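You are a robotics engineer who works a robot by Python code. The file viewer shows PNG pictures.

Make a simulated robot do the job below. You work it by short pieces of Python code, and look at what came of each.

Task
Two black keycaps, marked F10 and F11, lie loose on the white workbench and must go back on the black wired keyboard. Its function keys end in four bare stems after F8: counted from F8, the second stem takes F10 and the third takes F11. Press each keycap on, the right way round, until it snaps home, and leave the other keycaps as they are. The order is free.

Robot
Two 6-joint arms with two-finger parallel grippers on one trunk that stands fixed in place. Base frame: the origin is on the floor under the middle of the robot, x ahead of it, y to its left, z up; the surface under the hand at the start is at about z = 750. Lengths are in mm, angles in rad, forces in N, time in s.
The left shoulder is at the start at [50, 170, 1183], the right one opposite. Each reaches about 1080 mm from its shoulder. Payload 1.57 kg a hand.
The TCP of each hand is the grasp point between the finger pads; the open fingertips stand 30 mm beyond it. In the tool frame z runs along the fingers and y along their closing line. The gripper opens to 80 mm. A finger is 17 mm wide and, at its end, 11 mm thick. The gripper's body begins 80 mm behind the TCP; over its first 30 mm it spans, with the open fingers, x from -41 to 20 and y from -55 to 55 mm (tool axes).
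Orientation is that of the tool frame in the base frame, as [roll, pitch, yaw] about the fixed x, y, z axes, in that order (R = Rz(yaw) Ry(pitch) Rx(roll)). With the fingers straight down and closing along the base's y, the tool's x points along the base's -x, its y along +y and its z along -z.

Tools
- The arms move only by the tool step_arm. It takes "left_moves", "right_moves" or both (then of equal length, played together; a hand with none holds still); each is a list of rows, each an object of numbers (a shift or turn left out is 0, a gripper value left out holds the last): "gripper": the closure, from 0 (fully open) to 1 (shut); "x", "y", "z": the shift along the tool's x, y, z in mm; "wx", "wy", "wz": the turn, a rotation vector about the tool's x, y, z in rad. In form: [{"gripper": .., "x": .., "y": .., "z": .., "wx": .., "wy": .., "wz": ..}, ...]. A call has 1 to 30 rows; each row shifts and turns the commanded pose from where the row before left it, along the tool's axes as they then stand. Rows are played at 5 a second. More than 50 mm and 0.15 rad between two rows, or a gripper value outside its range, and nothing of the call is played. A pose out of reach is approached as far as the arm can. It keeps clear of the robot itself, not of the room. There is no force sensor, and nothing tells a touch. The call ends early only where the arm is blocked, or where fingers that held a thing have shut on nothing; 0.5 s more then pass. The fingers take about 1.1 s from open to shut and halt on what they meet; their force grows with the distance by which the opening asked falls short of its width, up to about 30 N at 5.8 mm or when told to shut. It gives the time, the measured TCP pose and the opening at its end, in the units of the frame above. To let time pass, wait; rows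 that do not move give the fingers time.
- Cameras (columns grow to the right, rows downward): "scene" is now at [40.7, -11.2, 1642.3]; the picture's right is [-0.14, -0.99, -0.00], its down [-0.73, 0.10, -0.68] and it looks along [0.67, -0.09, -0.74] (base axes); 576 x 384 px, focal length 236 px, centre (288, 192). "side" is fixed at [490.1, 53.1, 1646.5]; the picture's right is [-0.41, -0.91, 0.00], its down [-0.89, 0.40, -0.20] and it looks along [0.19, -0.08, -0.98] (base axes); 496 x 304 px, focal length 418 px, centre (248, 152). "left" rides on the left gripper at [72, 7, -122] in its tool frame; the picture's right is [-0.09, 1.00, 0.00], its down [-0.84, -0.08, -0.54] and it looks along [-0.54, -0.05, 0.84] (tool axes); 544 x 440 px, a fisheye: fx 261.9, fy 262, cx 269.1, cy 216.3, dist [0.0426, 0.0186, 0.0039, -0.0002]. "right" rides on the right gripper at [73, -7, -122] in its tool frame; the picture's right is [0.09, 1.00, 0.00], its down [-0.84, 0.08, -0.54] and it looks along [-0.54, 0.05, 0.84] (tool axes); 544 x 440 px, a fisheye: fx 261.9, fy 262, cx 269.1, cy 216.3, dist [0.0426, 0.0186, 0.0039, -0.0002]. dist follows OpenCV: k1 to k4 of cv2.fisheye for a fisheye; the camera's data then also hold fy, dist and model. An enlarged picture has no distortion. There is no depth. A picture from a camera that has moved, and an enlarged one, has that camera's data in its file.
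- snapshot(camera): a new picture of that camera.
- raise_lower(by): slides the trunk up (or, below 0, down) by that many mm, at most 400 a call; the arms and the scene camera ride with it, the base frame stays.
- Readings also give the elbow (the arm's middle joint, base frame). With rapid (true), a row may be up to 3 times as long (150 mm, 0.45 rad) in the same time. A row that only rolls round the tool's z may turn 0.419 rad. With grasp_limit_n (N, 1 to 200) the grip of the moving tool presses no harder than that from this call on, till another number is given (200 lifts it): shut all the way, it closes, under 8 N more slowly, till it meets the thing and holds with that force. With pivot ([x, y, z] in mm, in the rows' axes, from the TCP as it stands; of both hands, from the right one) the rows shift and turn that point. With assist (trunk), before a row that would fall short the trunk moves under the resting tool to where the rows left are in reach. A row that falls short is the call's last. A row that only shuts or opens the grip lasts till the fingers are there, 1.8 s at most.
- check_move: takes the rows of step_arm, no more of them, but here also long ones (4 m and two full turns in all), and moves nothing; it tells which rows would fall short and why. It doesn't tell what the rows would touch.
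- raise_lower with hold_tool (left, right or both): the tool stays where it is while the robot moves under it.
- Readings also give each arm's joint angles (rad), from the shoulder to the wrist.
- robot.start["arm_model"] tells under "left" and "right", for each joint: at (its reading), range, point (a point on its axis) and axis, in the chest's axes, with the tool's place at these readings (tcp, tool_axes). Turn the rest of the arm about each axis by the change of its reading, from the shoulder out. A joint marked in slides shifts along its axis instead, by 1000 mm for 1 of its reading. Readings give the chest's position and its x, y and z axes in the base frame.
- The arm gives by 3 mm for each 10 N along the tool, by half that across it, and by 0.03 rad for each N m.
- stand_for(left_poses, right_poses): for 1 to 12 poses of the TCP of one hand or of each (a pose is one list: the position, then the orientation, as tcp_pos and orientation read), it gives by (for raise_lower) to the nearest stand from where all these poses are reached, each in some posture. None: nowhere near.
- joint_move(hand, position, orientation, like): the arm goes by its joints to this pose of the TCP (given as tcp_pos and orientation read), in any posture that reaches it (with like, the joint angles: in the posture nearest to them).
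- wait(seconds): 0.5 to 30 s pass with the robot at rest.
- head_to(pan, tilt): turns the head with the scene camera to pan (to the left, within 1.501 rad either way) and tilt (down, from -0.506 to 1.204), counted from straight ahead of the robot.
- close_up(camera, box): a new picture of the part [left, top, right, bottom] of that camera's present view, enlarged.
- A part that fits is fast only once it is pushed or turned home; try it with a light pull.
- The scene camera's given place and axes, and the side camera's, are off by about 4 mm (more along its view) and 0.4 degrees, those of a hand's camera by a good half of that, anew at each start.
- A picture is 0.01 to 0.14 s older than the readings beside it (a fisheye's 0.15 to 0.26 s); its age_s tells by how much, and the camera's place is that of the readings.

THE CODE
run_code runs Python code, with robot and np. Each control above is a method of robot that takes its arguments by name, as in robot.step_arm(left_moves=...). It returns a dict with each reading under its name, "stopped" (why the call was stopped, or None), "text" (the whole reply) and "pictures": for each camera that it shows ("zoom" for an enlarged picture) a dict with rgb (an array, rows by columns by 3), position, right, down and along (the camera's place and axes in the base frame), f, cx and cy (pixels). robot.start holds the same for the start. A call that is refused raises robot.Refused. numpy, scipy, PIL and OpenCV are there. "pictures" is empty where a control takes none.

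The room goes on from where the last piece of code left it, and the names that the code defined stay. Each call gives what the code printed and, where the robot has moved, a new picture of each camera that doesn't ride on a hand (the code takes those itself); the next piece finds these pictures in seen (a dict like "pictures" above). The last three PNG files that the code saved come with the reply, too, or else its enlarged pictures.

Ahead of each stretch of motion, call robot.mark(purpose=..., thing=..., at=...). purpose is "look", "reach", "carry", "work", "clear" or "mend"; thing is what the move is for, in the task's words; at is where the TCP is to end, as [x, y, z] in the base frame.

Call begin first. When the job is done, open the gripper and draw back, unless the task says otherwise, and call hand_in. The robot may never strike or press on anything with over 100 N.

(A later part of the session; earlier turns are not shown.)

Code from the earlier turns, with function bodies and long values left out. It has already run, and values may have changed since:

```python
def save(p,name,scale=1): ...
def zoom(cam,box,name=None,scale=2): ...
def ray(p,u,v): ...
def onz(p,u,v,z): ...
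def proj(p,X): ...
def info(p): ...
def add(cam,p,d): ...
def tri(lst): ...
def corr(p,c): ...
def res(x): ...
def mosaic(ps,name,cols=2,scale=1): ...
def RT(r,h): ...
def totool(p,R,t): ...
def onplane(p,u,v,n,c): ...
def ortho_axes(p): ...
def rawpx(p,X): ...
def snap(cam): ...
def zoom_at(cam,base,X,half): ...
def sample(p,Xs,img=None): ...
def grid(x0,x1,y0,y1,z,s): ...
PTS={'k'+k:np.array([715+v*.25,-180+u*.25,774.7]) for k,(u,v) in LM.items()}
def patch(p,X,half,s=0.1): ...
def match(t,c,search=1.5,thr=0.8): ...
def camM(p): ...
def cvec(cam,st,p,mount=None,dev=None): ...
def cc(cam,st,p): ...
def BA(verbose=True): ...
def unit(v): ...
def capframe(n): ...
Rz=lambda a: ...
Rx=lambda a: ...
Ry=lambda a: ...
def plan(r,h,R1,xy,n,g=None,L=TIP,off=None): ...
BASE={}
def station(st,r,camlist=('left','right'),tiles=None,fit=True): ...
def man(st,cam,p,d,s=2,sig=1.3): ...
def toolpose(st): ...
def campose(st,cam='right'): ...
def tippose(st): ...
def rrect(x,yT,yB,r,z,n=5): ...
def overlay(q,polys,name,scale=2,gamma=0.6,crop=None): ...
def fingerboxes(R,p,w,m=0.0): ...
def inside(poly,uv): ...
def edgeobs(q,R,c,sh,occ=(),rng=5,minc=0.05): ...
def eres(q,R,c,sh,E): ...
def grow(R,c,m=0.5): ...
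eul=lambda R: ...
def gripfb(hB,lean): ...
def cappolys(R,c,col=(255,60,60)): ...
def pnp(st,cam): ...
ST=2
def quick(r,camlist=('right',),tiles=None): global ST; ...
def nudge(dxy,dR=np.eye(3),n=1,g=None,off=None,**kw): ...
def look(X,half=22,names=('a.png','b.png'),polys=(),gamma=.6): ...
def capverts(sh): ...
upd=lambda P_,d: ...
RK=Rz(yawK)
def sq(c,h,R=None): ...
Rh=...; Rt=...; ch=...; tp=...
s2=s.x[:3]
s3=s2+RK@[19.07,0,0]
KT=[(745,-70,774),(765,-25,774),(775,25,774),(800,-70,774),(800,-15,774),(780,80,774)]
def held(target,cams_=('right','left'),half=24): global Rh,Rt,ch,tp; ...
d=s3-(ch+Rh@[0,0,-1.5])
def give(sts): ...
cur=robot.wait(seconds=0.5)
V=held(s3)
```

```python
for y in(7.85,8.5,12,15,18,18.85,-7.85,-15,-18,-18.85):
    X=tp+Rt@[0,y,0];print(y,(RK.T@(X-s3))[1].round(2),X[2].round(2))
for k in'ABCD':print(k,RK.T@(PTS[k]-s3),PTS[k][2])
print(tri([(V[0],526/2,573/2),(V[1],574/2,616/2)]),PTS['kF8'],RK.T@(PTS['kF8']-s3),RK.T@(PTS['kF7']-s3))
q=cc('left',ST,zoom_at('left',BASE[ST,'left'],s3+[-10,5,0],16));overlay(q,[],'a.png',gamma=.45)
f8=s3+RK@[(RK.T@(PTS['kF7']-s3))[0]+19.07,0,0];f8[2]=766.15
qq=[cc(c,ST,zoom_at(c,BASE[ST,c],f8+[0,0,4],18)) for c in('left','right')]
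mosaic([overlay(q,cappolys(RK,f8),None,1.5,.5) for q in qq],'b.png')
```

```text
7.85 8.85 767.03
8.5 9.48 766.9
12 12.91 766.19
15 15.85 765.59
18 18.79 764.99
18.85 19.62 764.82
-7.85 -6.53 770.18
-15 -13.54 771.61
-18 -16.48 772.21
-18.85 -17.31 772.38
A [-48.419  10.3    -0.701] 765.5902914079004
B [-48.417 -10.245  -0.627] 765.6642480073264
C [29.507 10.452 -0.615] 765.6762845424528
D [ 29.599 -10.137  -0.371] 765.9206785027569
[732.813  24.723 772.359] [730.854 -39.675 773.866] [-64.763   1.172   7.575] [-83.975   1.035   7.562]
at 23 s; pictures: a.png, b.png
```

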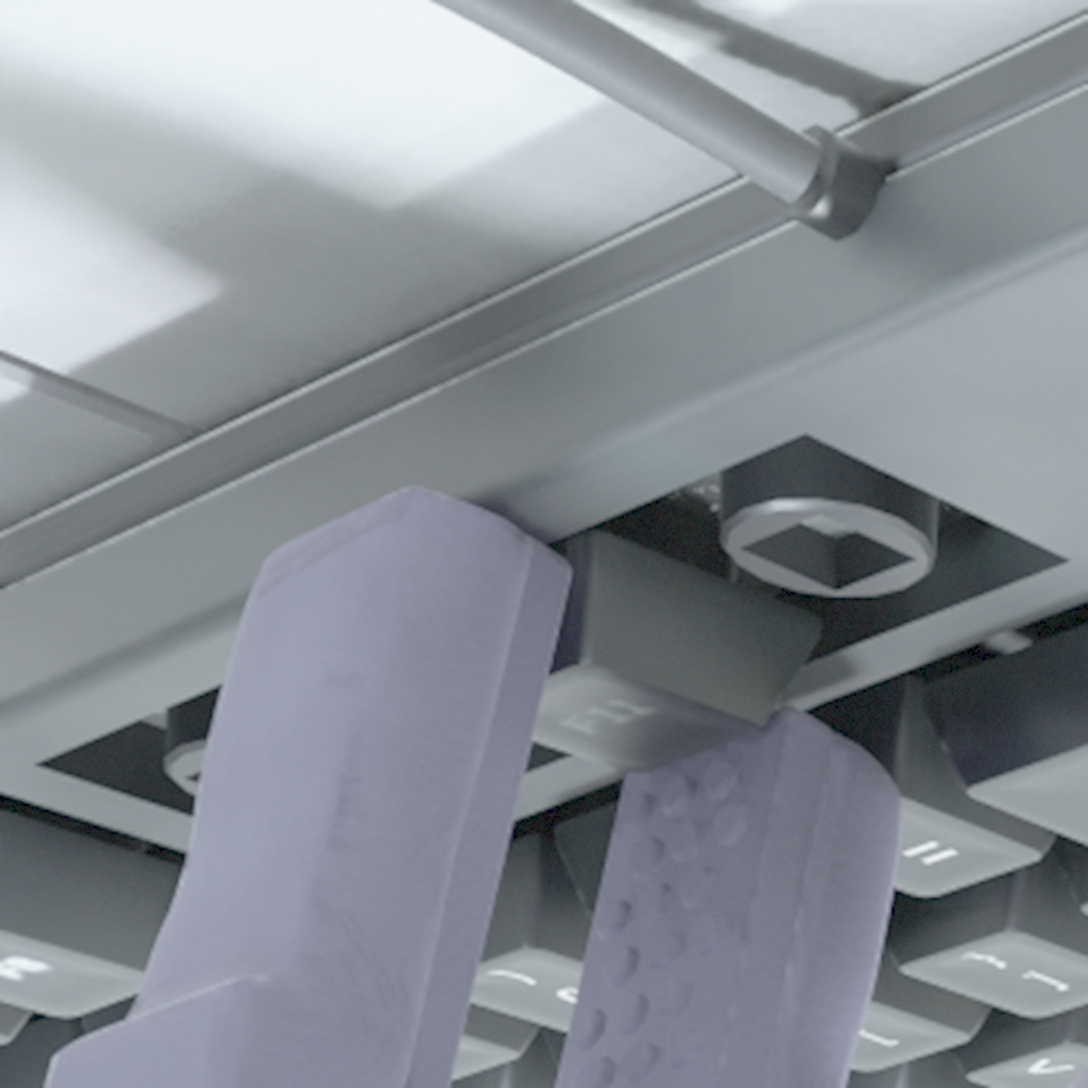

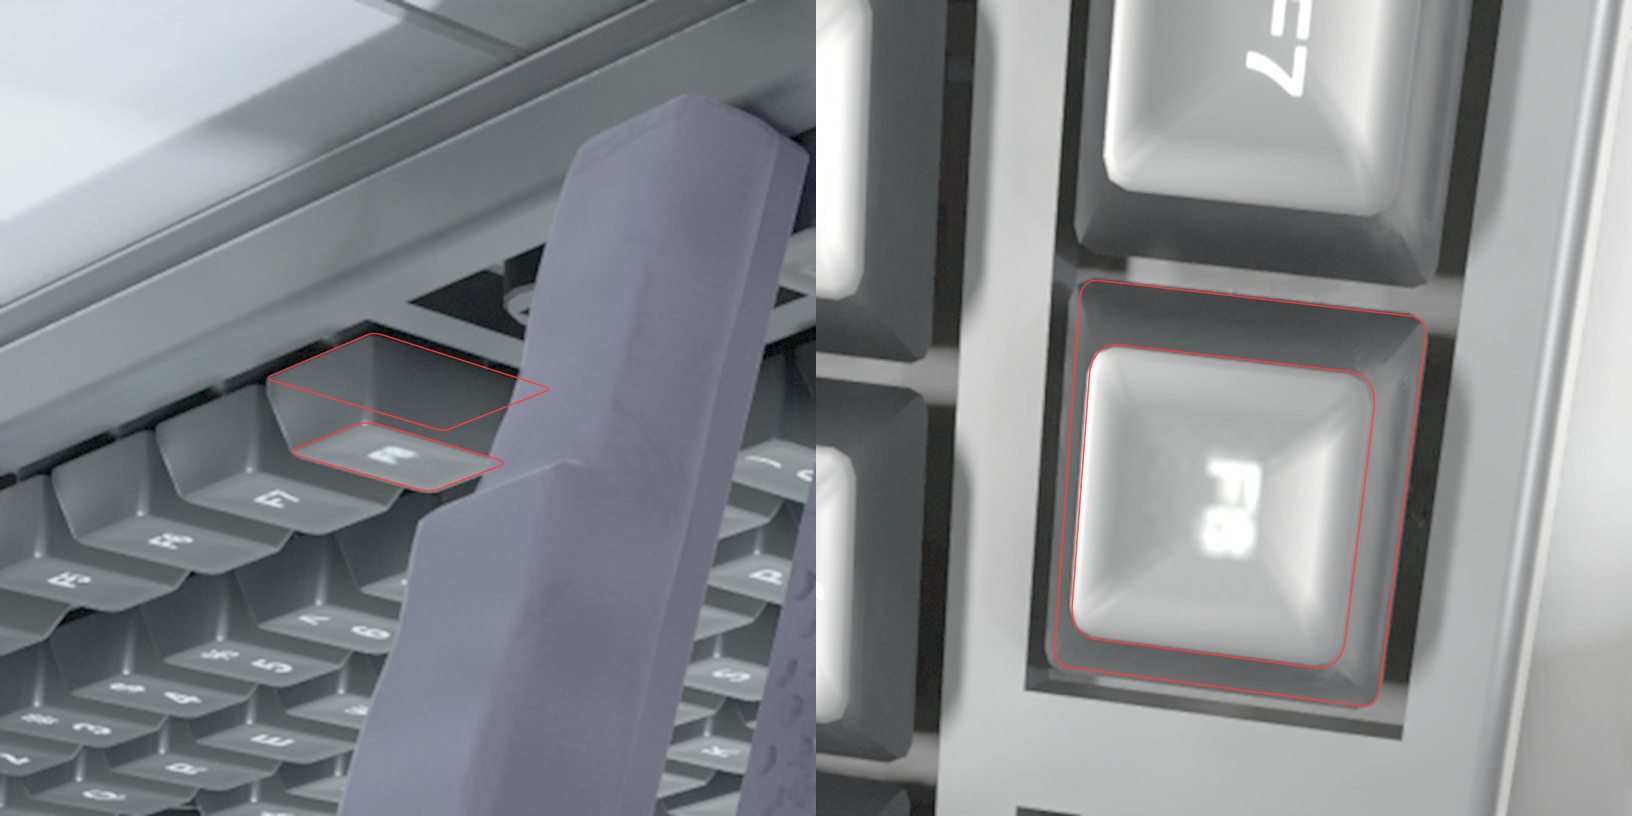

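```python
cur=robot.raise_lower(by=3.2);print(cur['stopped']);cur=robot.wait(seconds=0.5)
V=held(s3);give(range(13,ST+1))
```

```text
None
16 right (35, 0.31, array([-0.857,  1.116, -0.272]), array([-2.007,  1.067, -0.761]))
16 left (28, 0.22, array([ 0.15 ,  0.039, -1.027]), array([0.604, 0.458, 1.344]))
tip [733.044  24.303 770.331] [ 88.481 -11.452   0.869] tcp [726.2, 25.1, 800.3] w 15.7 trunk [-523.0, 447.0] t 23.7 None
cap [733.697  25.125 766.671] [88.213  1.325 -0.544] to go [-0.11  -0.514 -0.38 ]
13 left z 898.35 tip z 775.15 diff -123.2
14 left z 894.29 tip z 770.99 diff -123.29
15 left z 891.76 tip z 768.6 diff -123.16
16 left z 893.55 tip z 770.33 diff -123.21
at 24 s; pictures: scene, side, a.png, b.png
```

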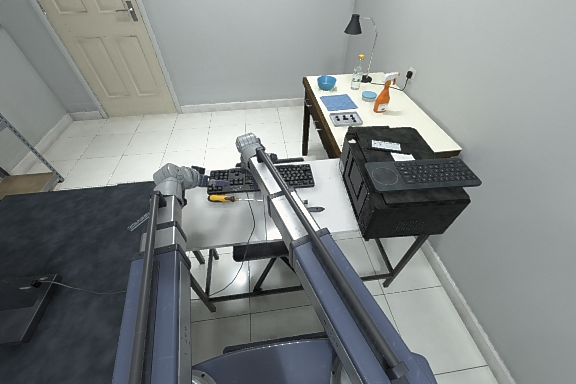

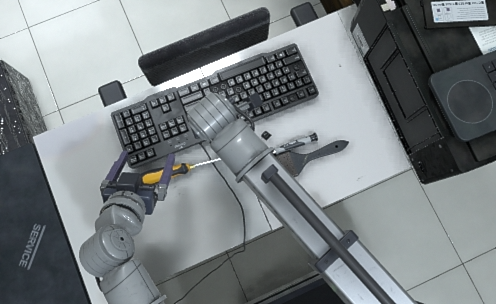

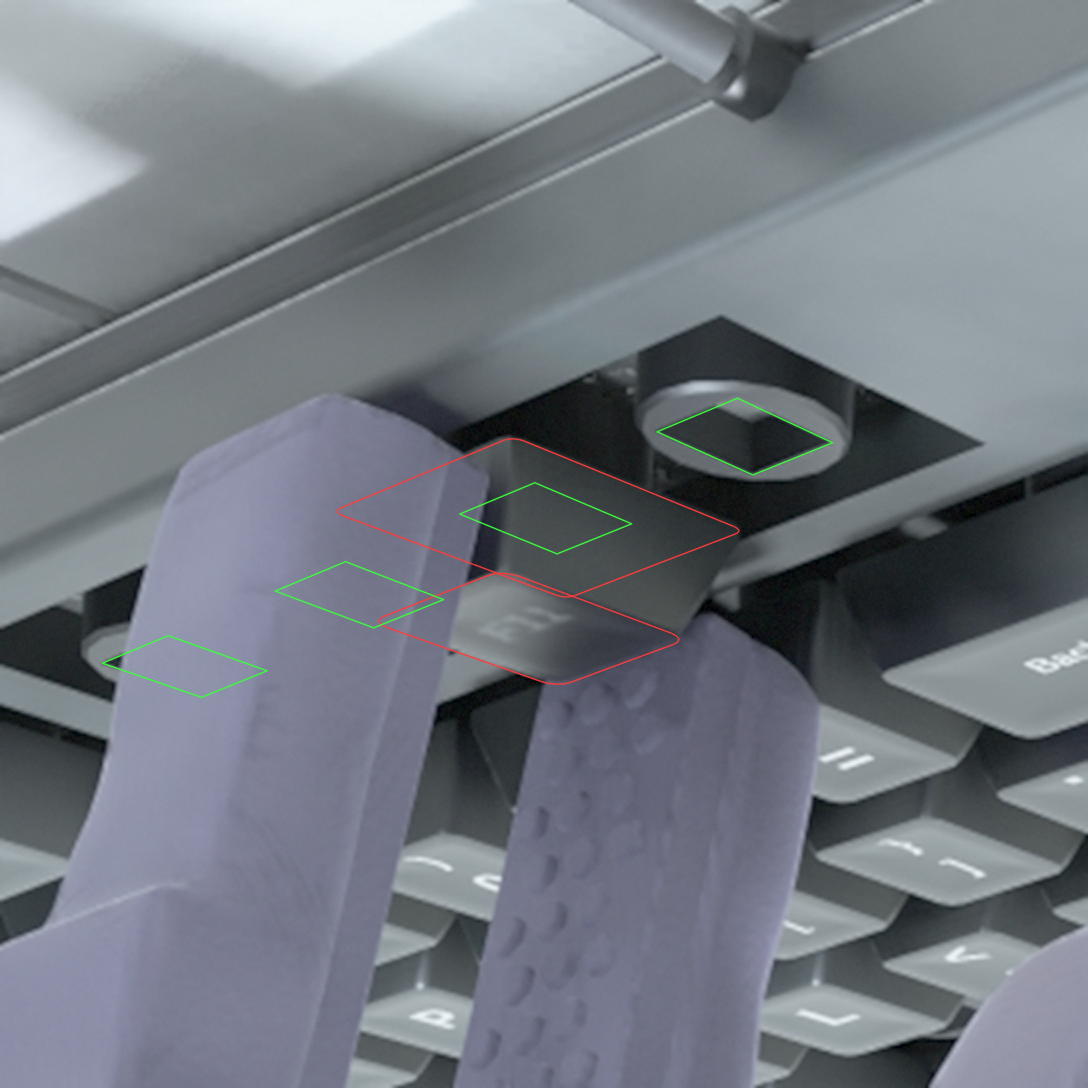

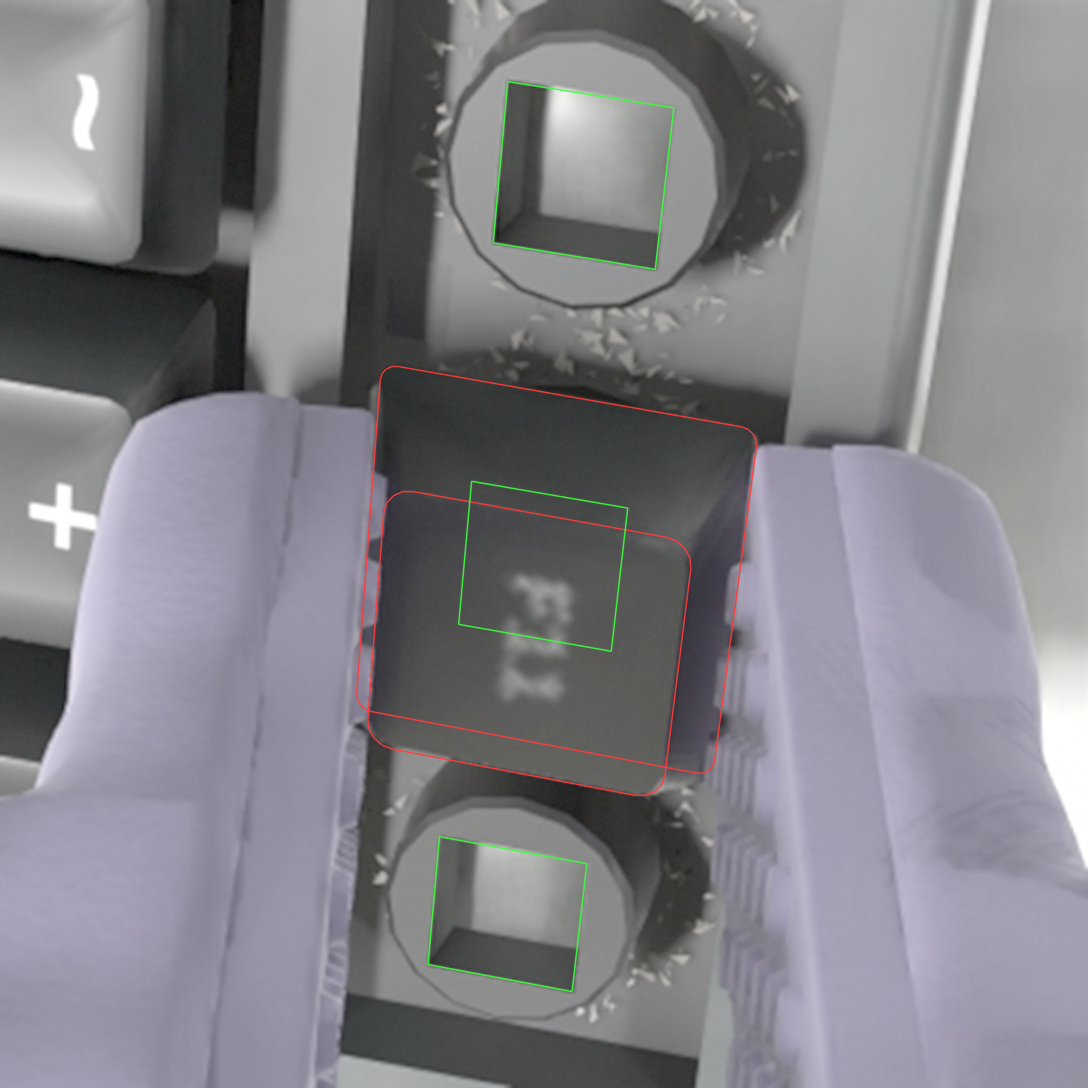

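```python
cur=robot.step_arm(right_moves=[{'gripper':1-19.5/80}]);print(cur['stopped'],cur['right_grip_width'])
cur=robot.raise_lower(by=11);print(cur['stopped']);cur=robot.wait(seconds=0.5)
Rt,tp=quick(cur,('right','left'),KT)
seat3=np.r_[s3[:2],766.15];seat2=np.r_[s2[:2],766.15]
V=look(s3+[0,0,8],24,polys=cappolys(RK,seat3))
```

```text
None 19.5
None
17 right (34, 0.23, array([-0.33 ,  0.574,  0.296]), array([-0.258,  0.034,  0.54 ]))
17 left (41, 0.29, array([ 0.111, -0.019,  0.257]), array([-0.135,  2.292,  1.008]))
tip [732.995  24.363 781.612] [ 88.502 -11.472   0.871] tcp [727.1, 25.8, 812.8] w 19.6 trunk [-534.0, 436.0] t 25.7 None
at 26 s; pictures: scene, side, a.png, b.png
```

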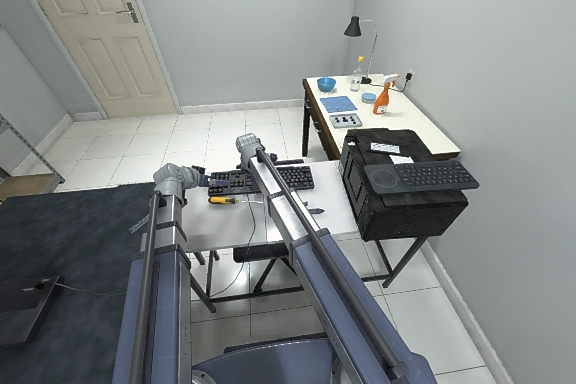

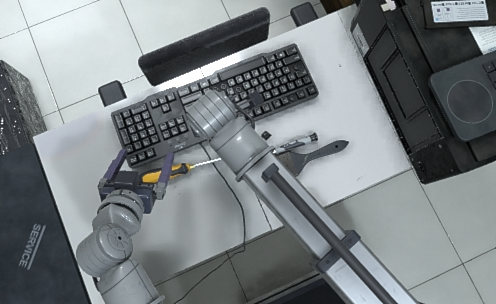

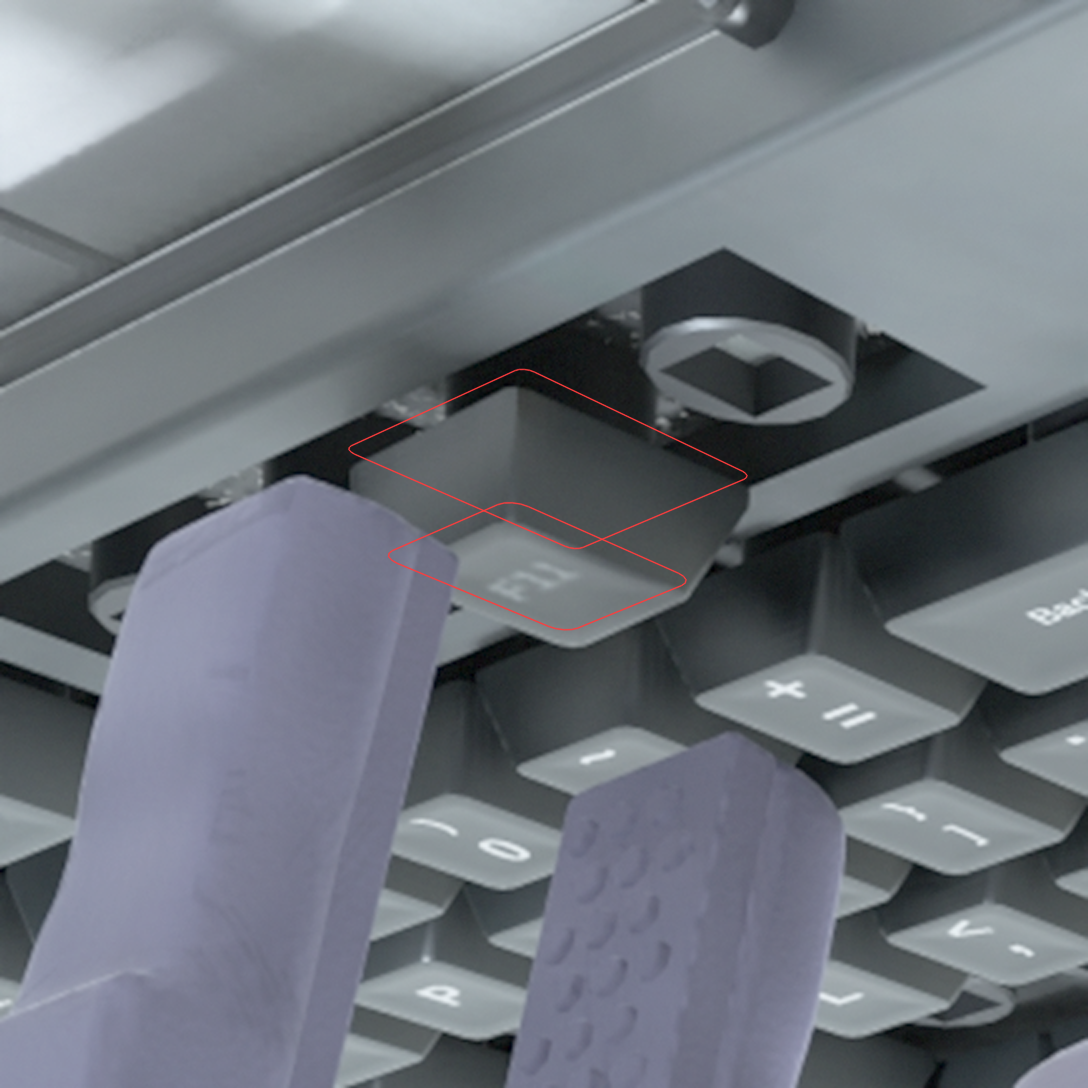

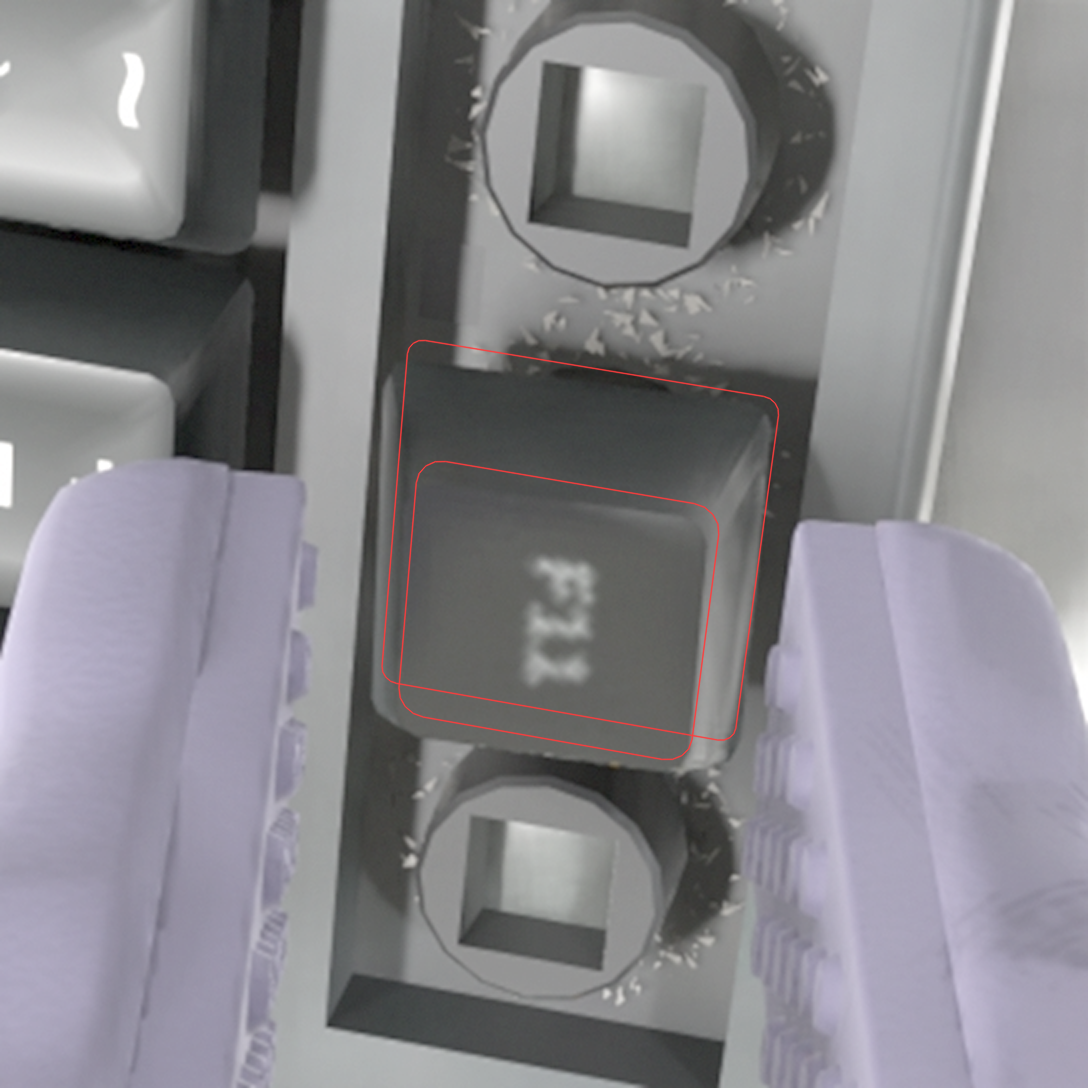

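```python
leg=tri([(V[0],536/2,582/2),(V[1],559/2,621/2)]);print('legend',leg,RK.T@(leg-s3))
# closing line along the row, camera on the robot's side
Rp=RK@np.array([[0,1,0],[1,0,0],[0,0,-1.]])
def goto(Rw,pw,n,g=None,go=True,**kw):
    R0,t0=RT(cur,'right');o=np.array([0,0,30.])
    rows,te=plan(cur,'right',Rw@Rt.T@R0,(t0+R0@o)[:2]+(np.asarray(pw)-tp)[:2],n,g=g,off=o)
    print('max turn',max(np.linalg.norm([a['wx'],a['wy'],a['wz']]) for a in rows),'tcp',te)
    ck=robot.check_move(right_moves=rows)['text'];print(ck)
    assert 'every row' in ck
    return robot.step_arm(right_moves=rows,**kw) if go else None
robot.mark(purpose='work',thing='keycap F11',at=[733.6,25,799])
cur=goto(Rp,s3+RK@[0,0.4,0],14,g=1,grasp_limit_n=12)
cur=robot.wait(seconds=0.5)
KT2=[(745,-70,774),(765,-25,774),(770,45,774),(790,-70,774),(790,-15,774),(780,100,774)]
Rt,tp=quick(cur,('right','left'),KT2);print(RK.T@(s3-tp))
V=look(s3+[0,0,8],24,polys=cappolys(RK,seat3))
```

```text
legend [733.272  24.998 775.041] [-0.045  0.9    8.749]
max turn 0.14163234293982074 tcp [733.892  25.927 808.28 ]
every row is in reach
18 right (39, 0.42, array([ 0.644, -0.367, -0.077]), array([ 1.042,  1.211, -1.474]))
18 left (55, 0.17, array([ 0.183, -0.081,  0.182]), array([-0.326,  2.47 ,  0.941]))
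tip [733.909  24.29  776.608] [-1.921 -0.357  0.131] tcp [733.4, 24.6, 806.9] w 0.0 trunk [-534.0, 436.0] t 29.4 None
[  0.732  -0.24  -10.316]
at 29 s; pictures: scene, side, a.png, b.png
```

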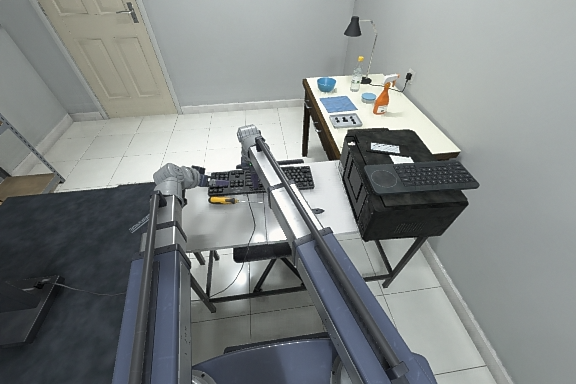

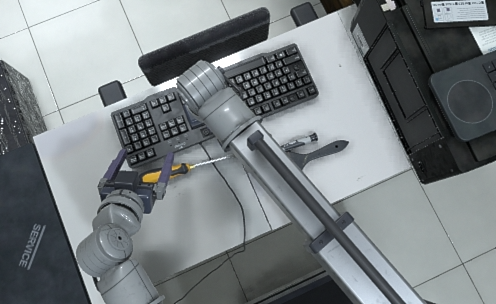

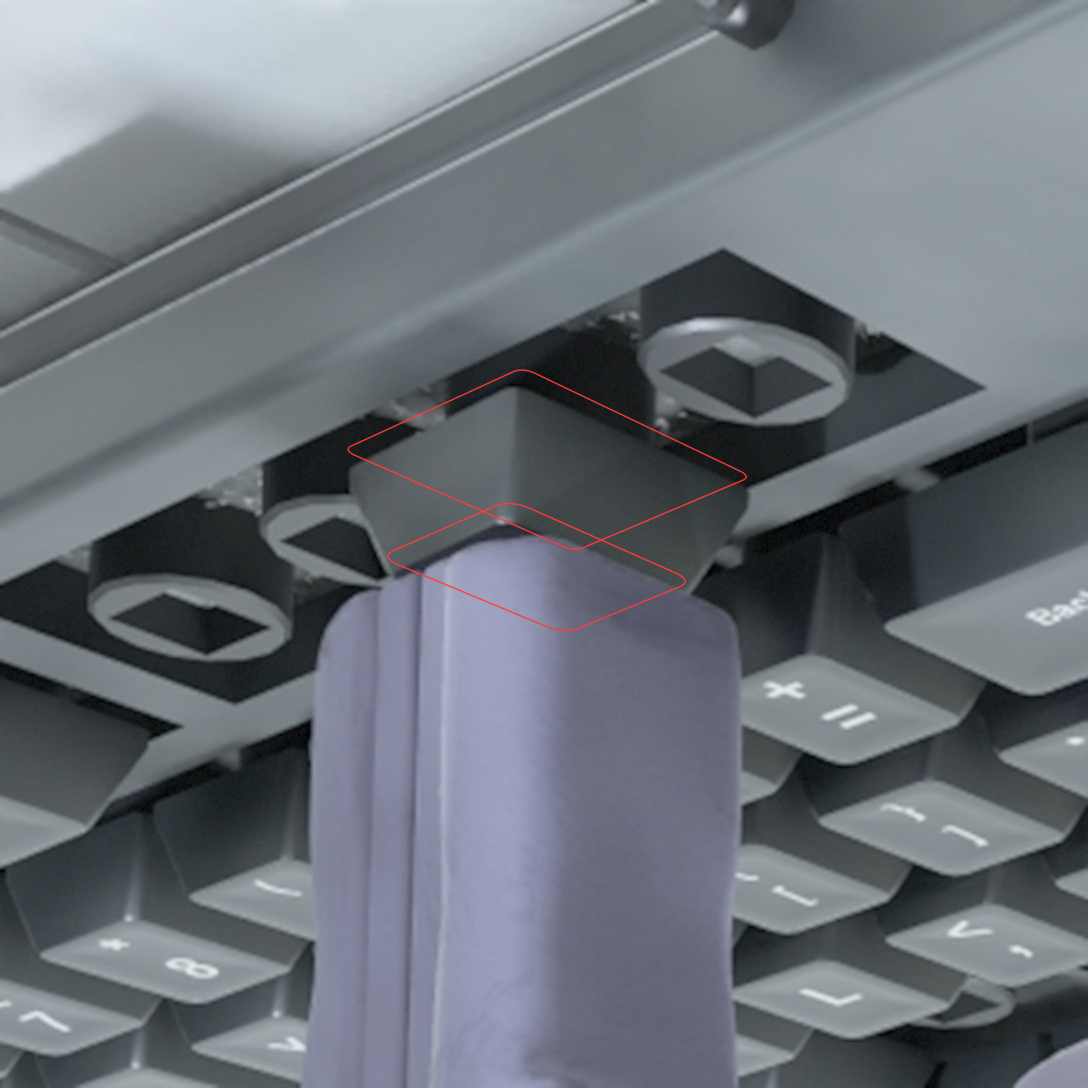

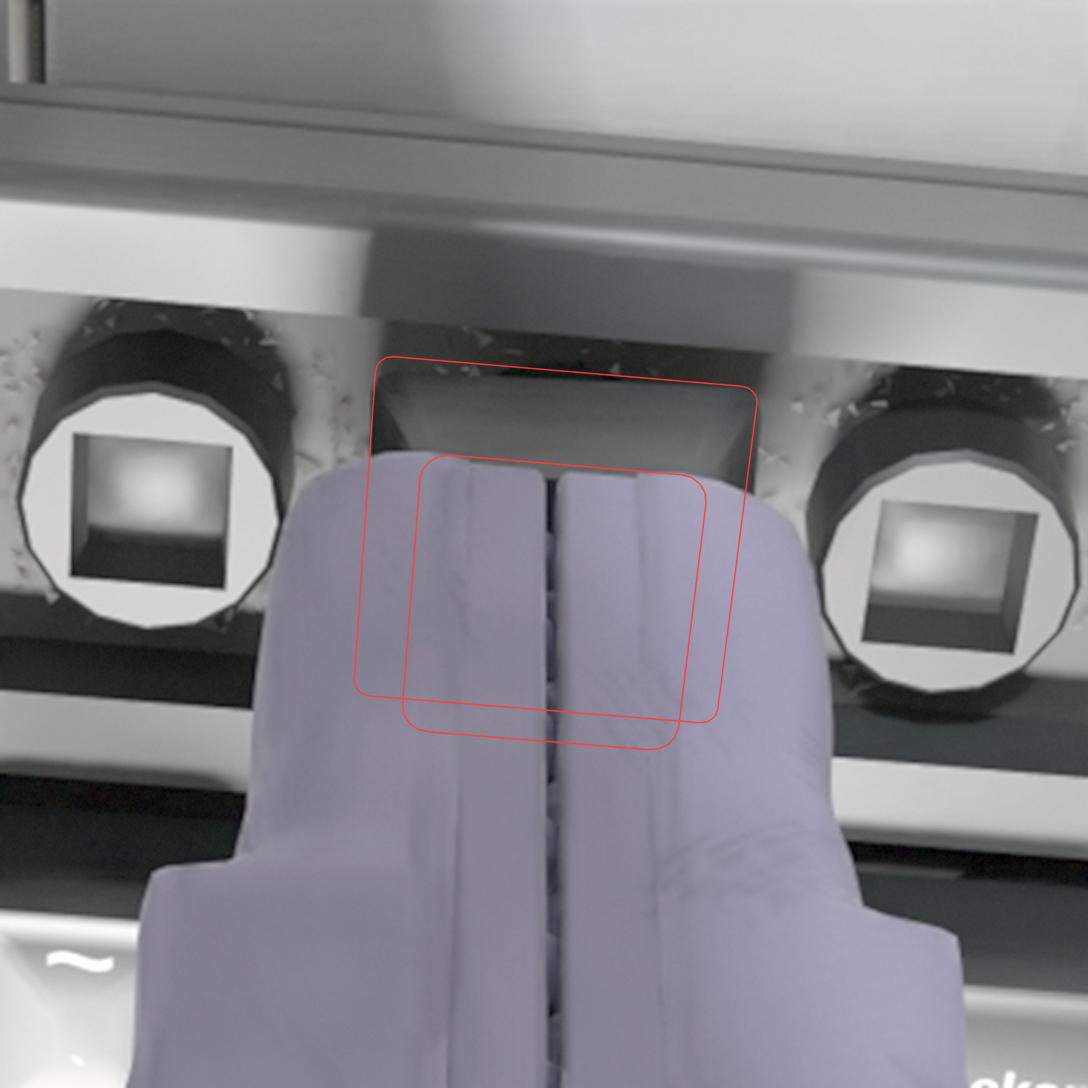

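```python
cur=robot.raise_lower(by=-9);print(cur['stopped']);cur=robot.wait(seconds=0.5)
Rt,tp=quick(cur,('right','left'),KT2);print(RK.T@(s3-tp));give([ST-1,ST])
V=look(s3+[0,0,5],24,polys=cappolys(RK,np.r_[s3[:2],tp[2]-7.87]))
```

```text
None
19 right (40, 0.14, array([ 1.562,  0.441, -0.744]), array([ 2.361,  0.154, -0.388]))
19 left (46, 0.19, array([-0.637, -0.369, -1.355]), array([-0.979,  0.512,  1.3  ]))
tip [734.063  24.131 770.03 ] [-1.896 -0.38  -0.412] tcp [732.8, 24.7, 800.5] w 0.0 trunk [-525.0, 445.0] t 30.7 None
[ 0.886 -0.08  -3.739]
18 left z 904.95 tip z 776.61 diff -128.35
19 left z 898.02 tip z 770.03 diff -127.99
at 31 s; pictures: scene, side, a.png, b.png
```

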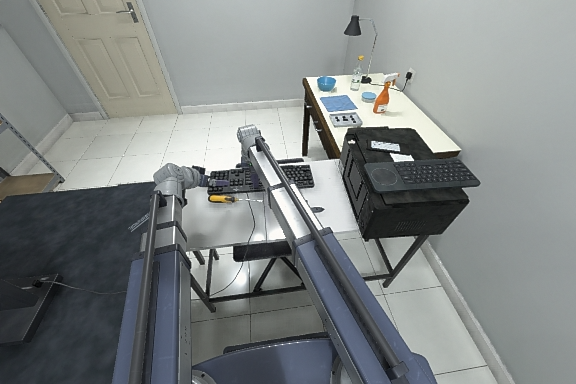

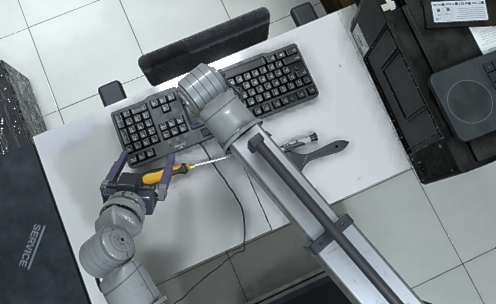

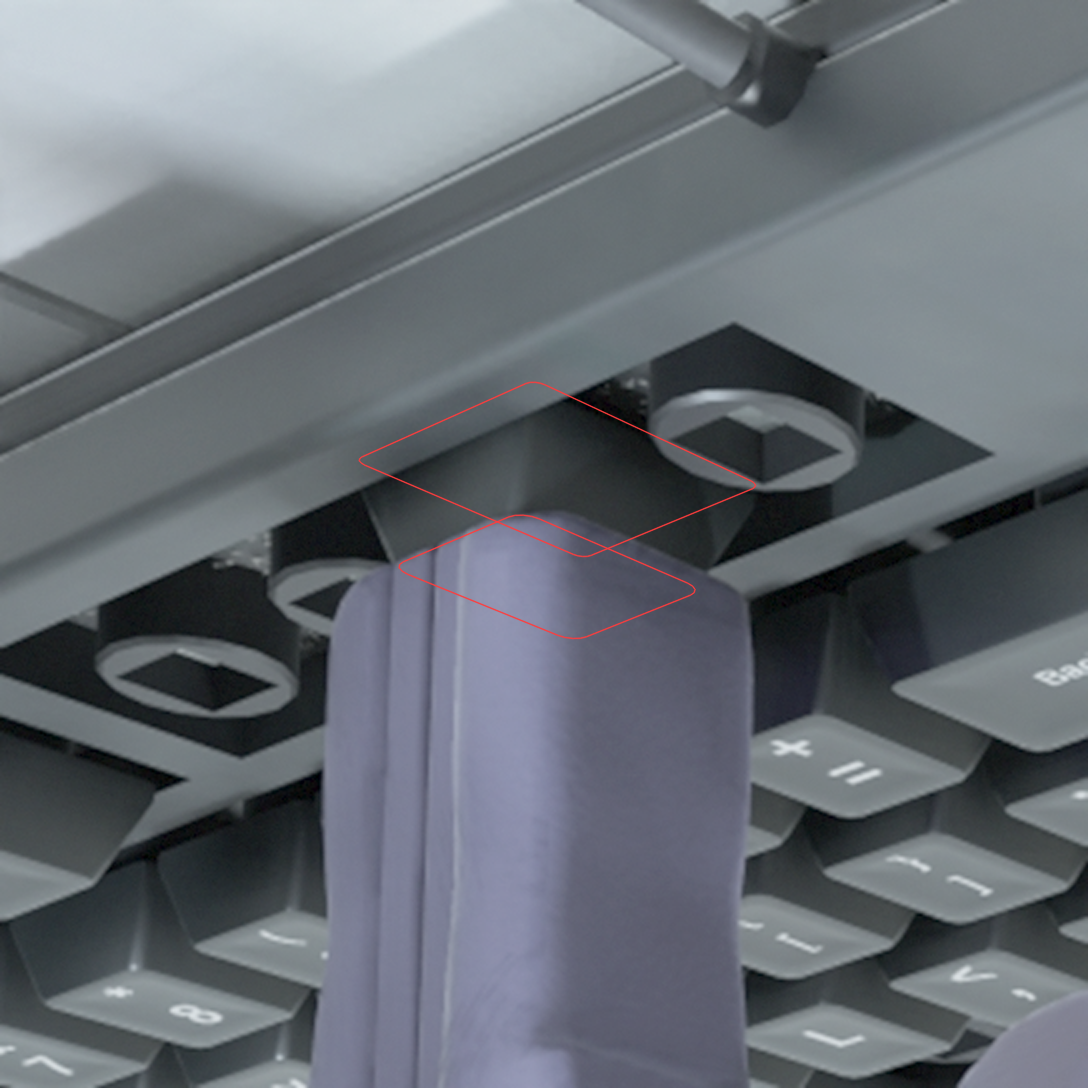

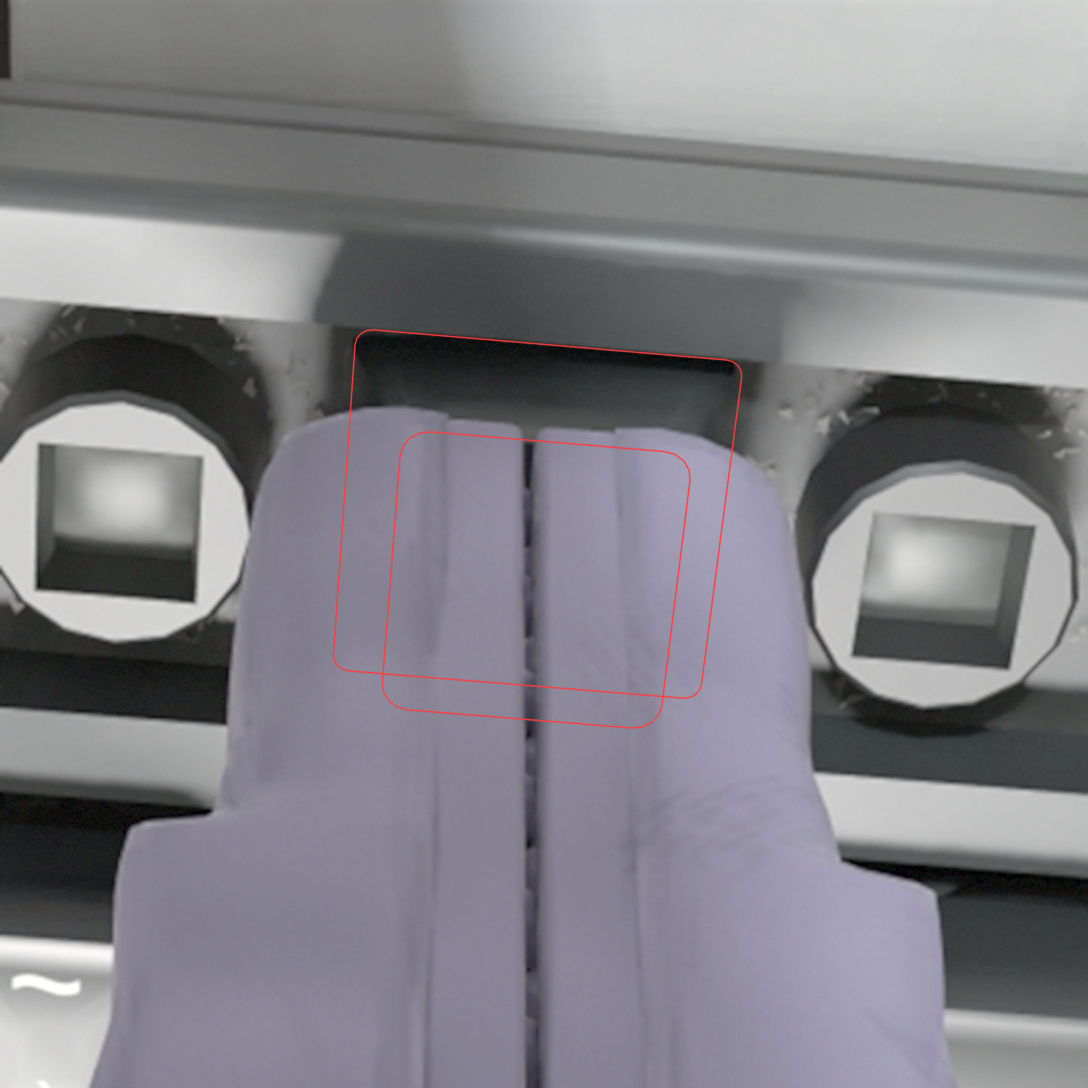

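```python
cur=robot.raise_lower(by=8.2);print(cur['stopped'])
cur=nudge(RK@[0.8,0,0],g=1-19/80);cur=robot.wait(seconds=0.6)
Rt,tp=quick(cur,('right','left'),KT2);print(RK.T@(s3-tp))
V=look(s3+[0,0,6],24,polys=cappolys(RK,seat3))
```

```text
None
20 right (41, 0.3, array([-0.453, -0.338, -0.528]), array([ 1.027, -0.31 ,  1.168]))
20 left (37, 0.22, array([ 0.287,  0.321, -0.71 ]), array([0.608, 0.612, 2.34 ]))
tip [733.718  25.422 776.02 ] [-1.861 -0.352  0.165] tcp [733.8, 25.8, 806.7] w 19.1 trunk [-533.0, 437.0] t 33.0 None
[-0.393 -0.468 -9.729]
at 33 s; pictures: scene, side, a.png, b.png
```

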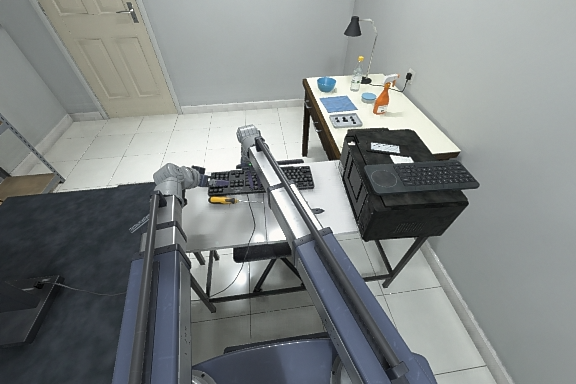

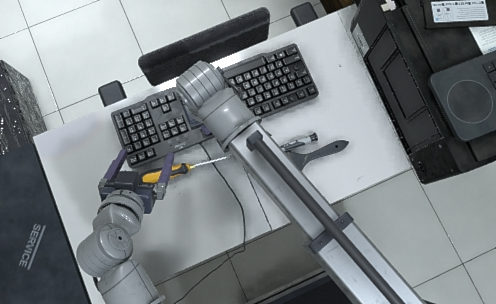

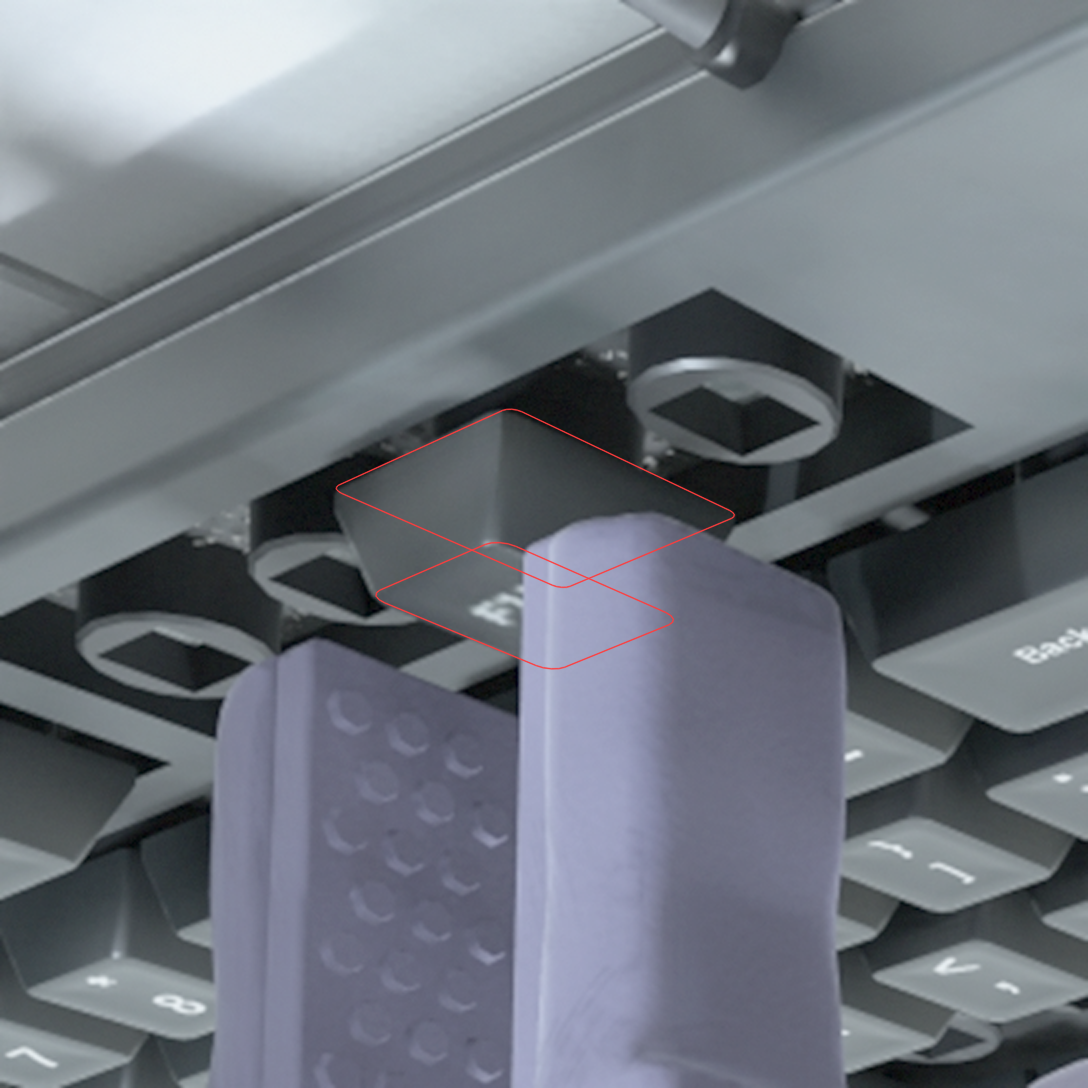

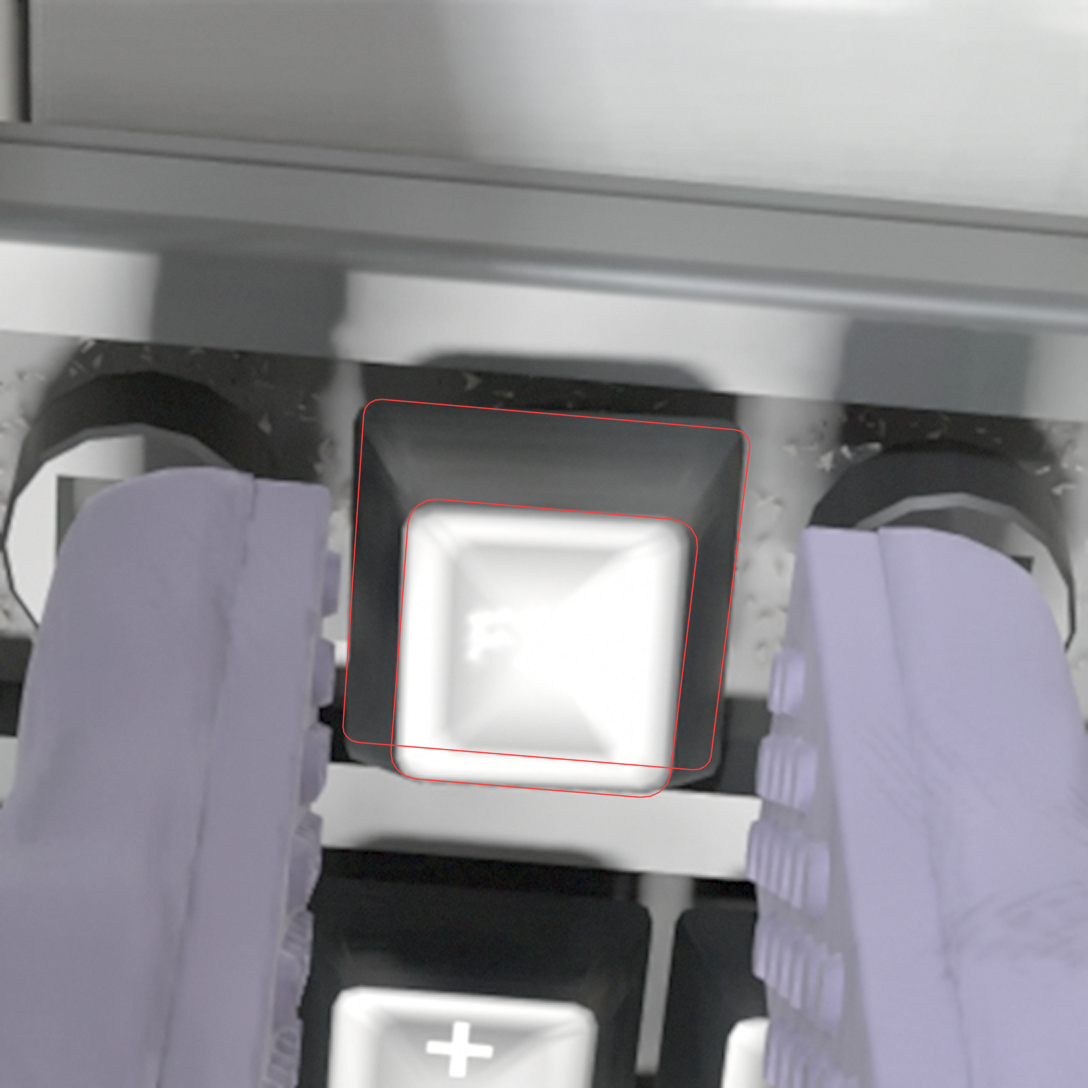

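```python
cur=robot.raise_lower(by=-6);print(cur['stopped'])
cur=robot.step_arm(right_moves=[{'gripper':1}],grasp_limit_n=2);print(cur['stopped'],cur['right_grip_width'],cur['t'])
cur=robot.raise_lower(by=2.2);print(cur['stopped']);cur=robot.wait(seconds=0.5)
Rt,tp=quick(cur,('right','left'),KT2);print(RK.T@(s3-tp));give([ST-1,ST])
V=look(s3+[0,0,6],24,polys=cappolys(RK,seat3))
```

```text
None
None 13.3 34.5
the held thing left the tool; the commanded pose is now the measured one
21 right (39, 0.26, array([-0.594, -1.188, -0.6  ]), array([0.917, 1.38 , 2.655]))
21 left (53, 0.18, array([0.687, 0.154, 0.085]), array([0.354, 0.92 , 3.019]))
tip [733.927  25.352 771.799] [-1.668 -0.004  0.228] tcp [734.0, 25.6, 803.7] w 0.0 trunk [-529.0, 441.0] t 36.5 None
[-0.33  -0.257 -5.507]
20 left z 904.26 tip z 776.02 diff -128.24
21 left z 900.06 tip z 771.8 diff -128.26
at 36 s; pictures: scene, side, a.png, b.png
```

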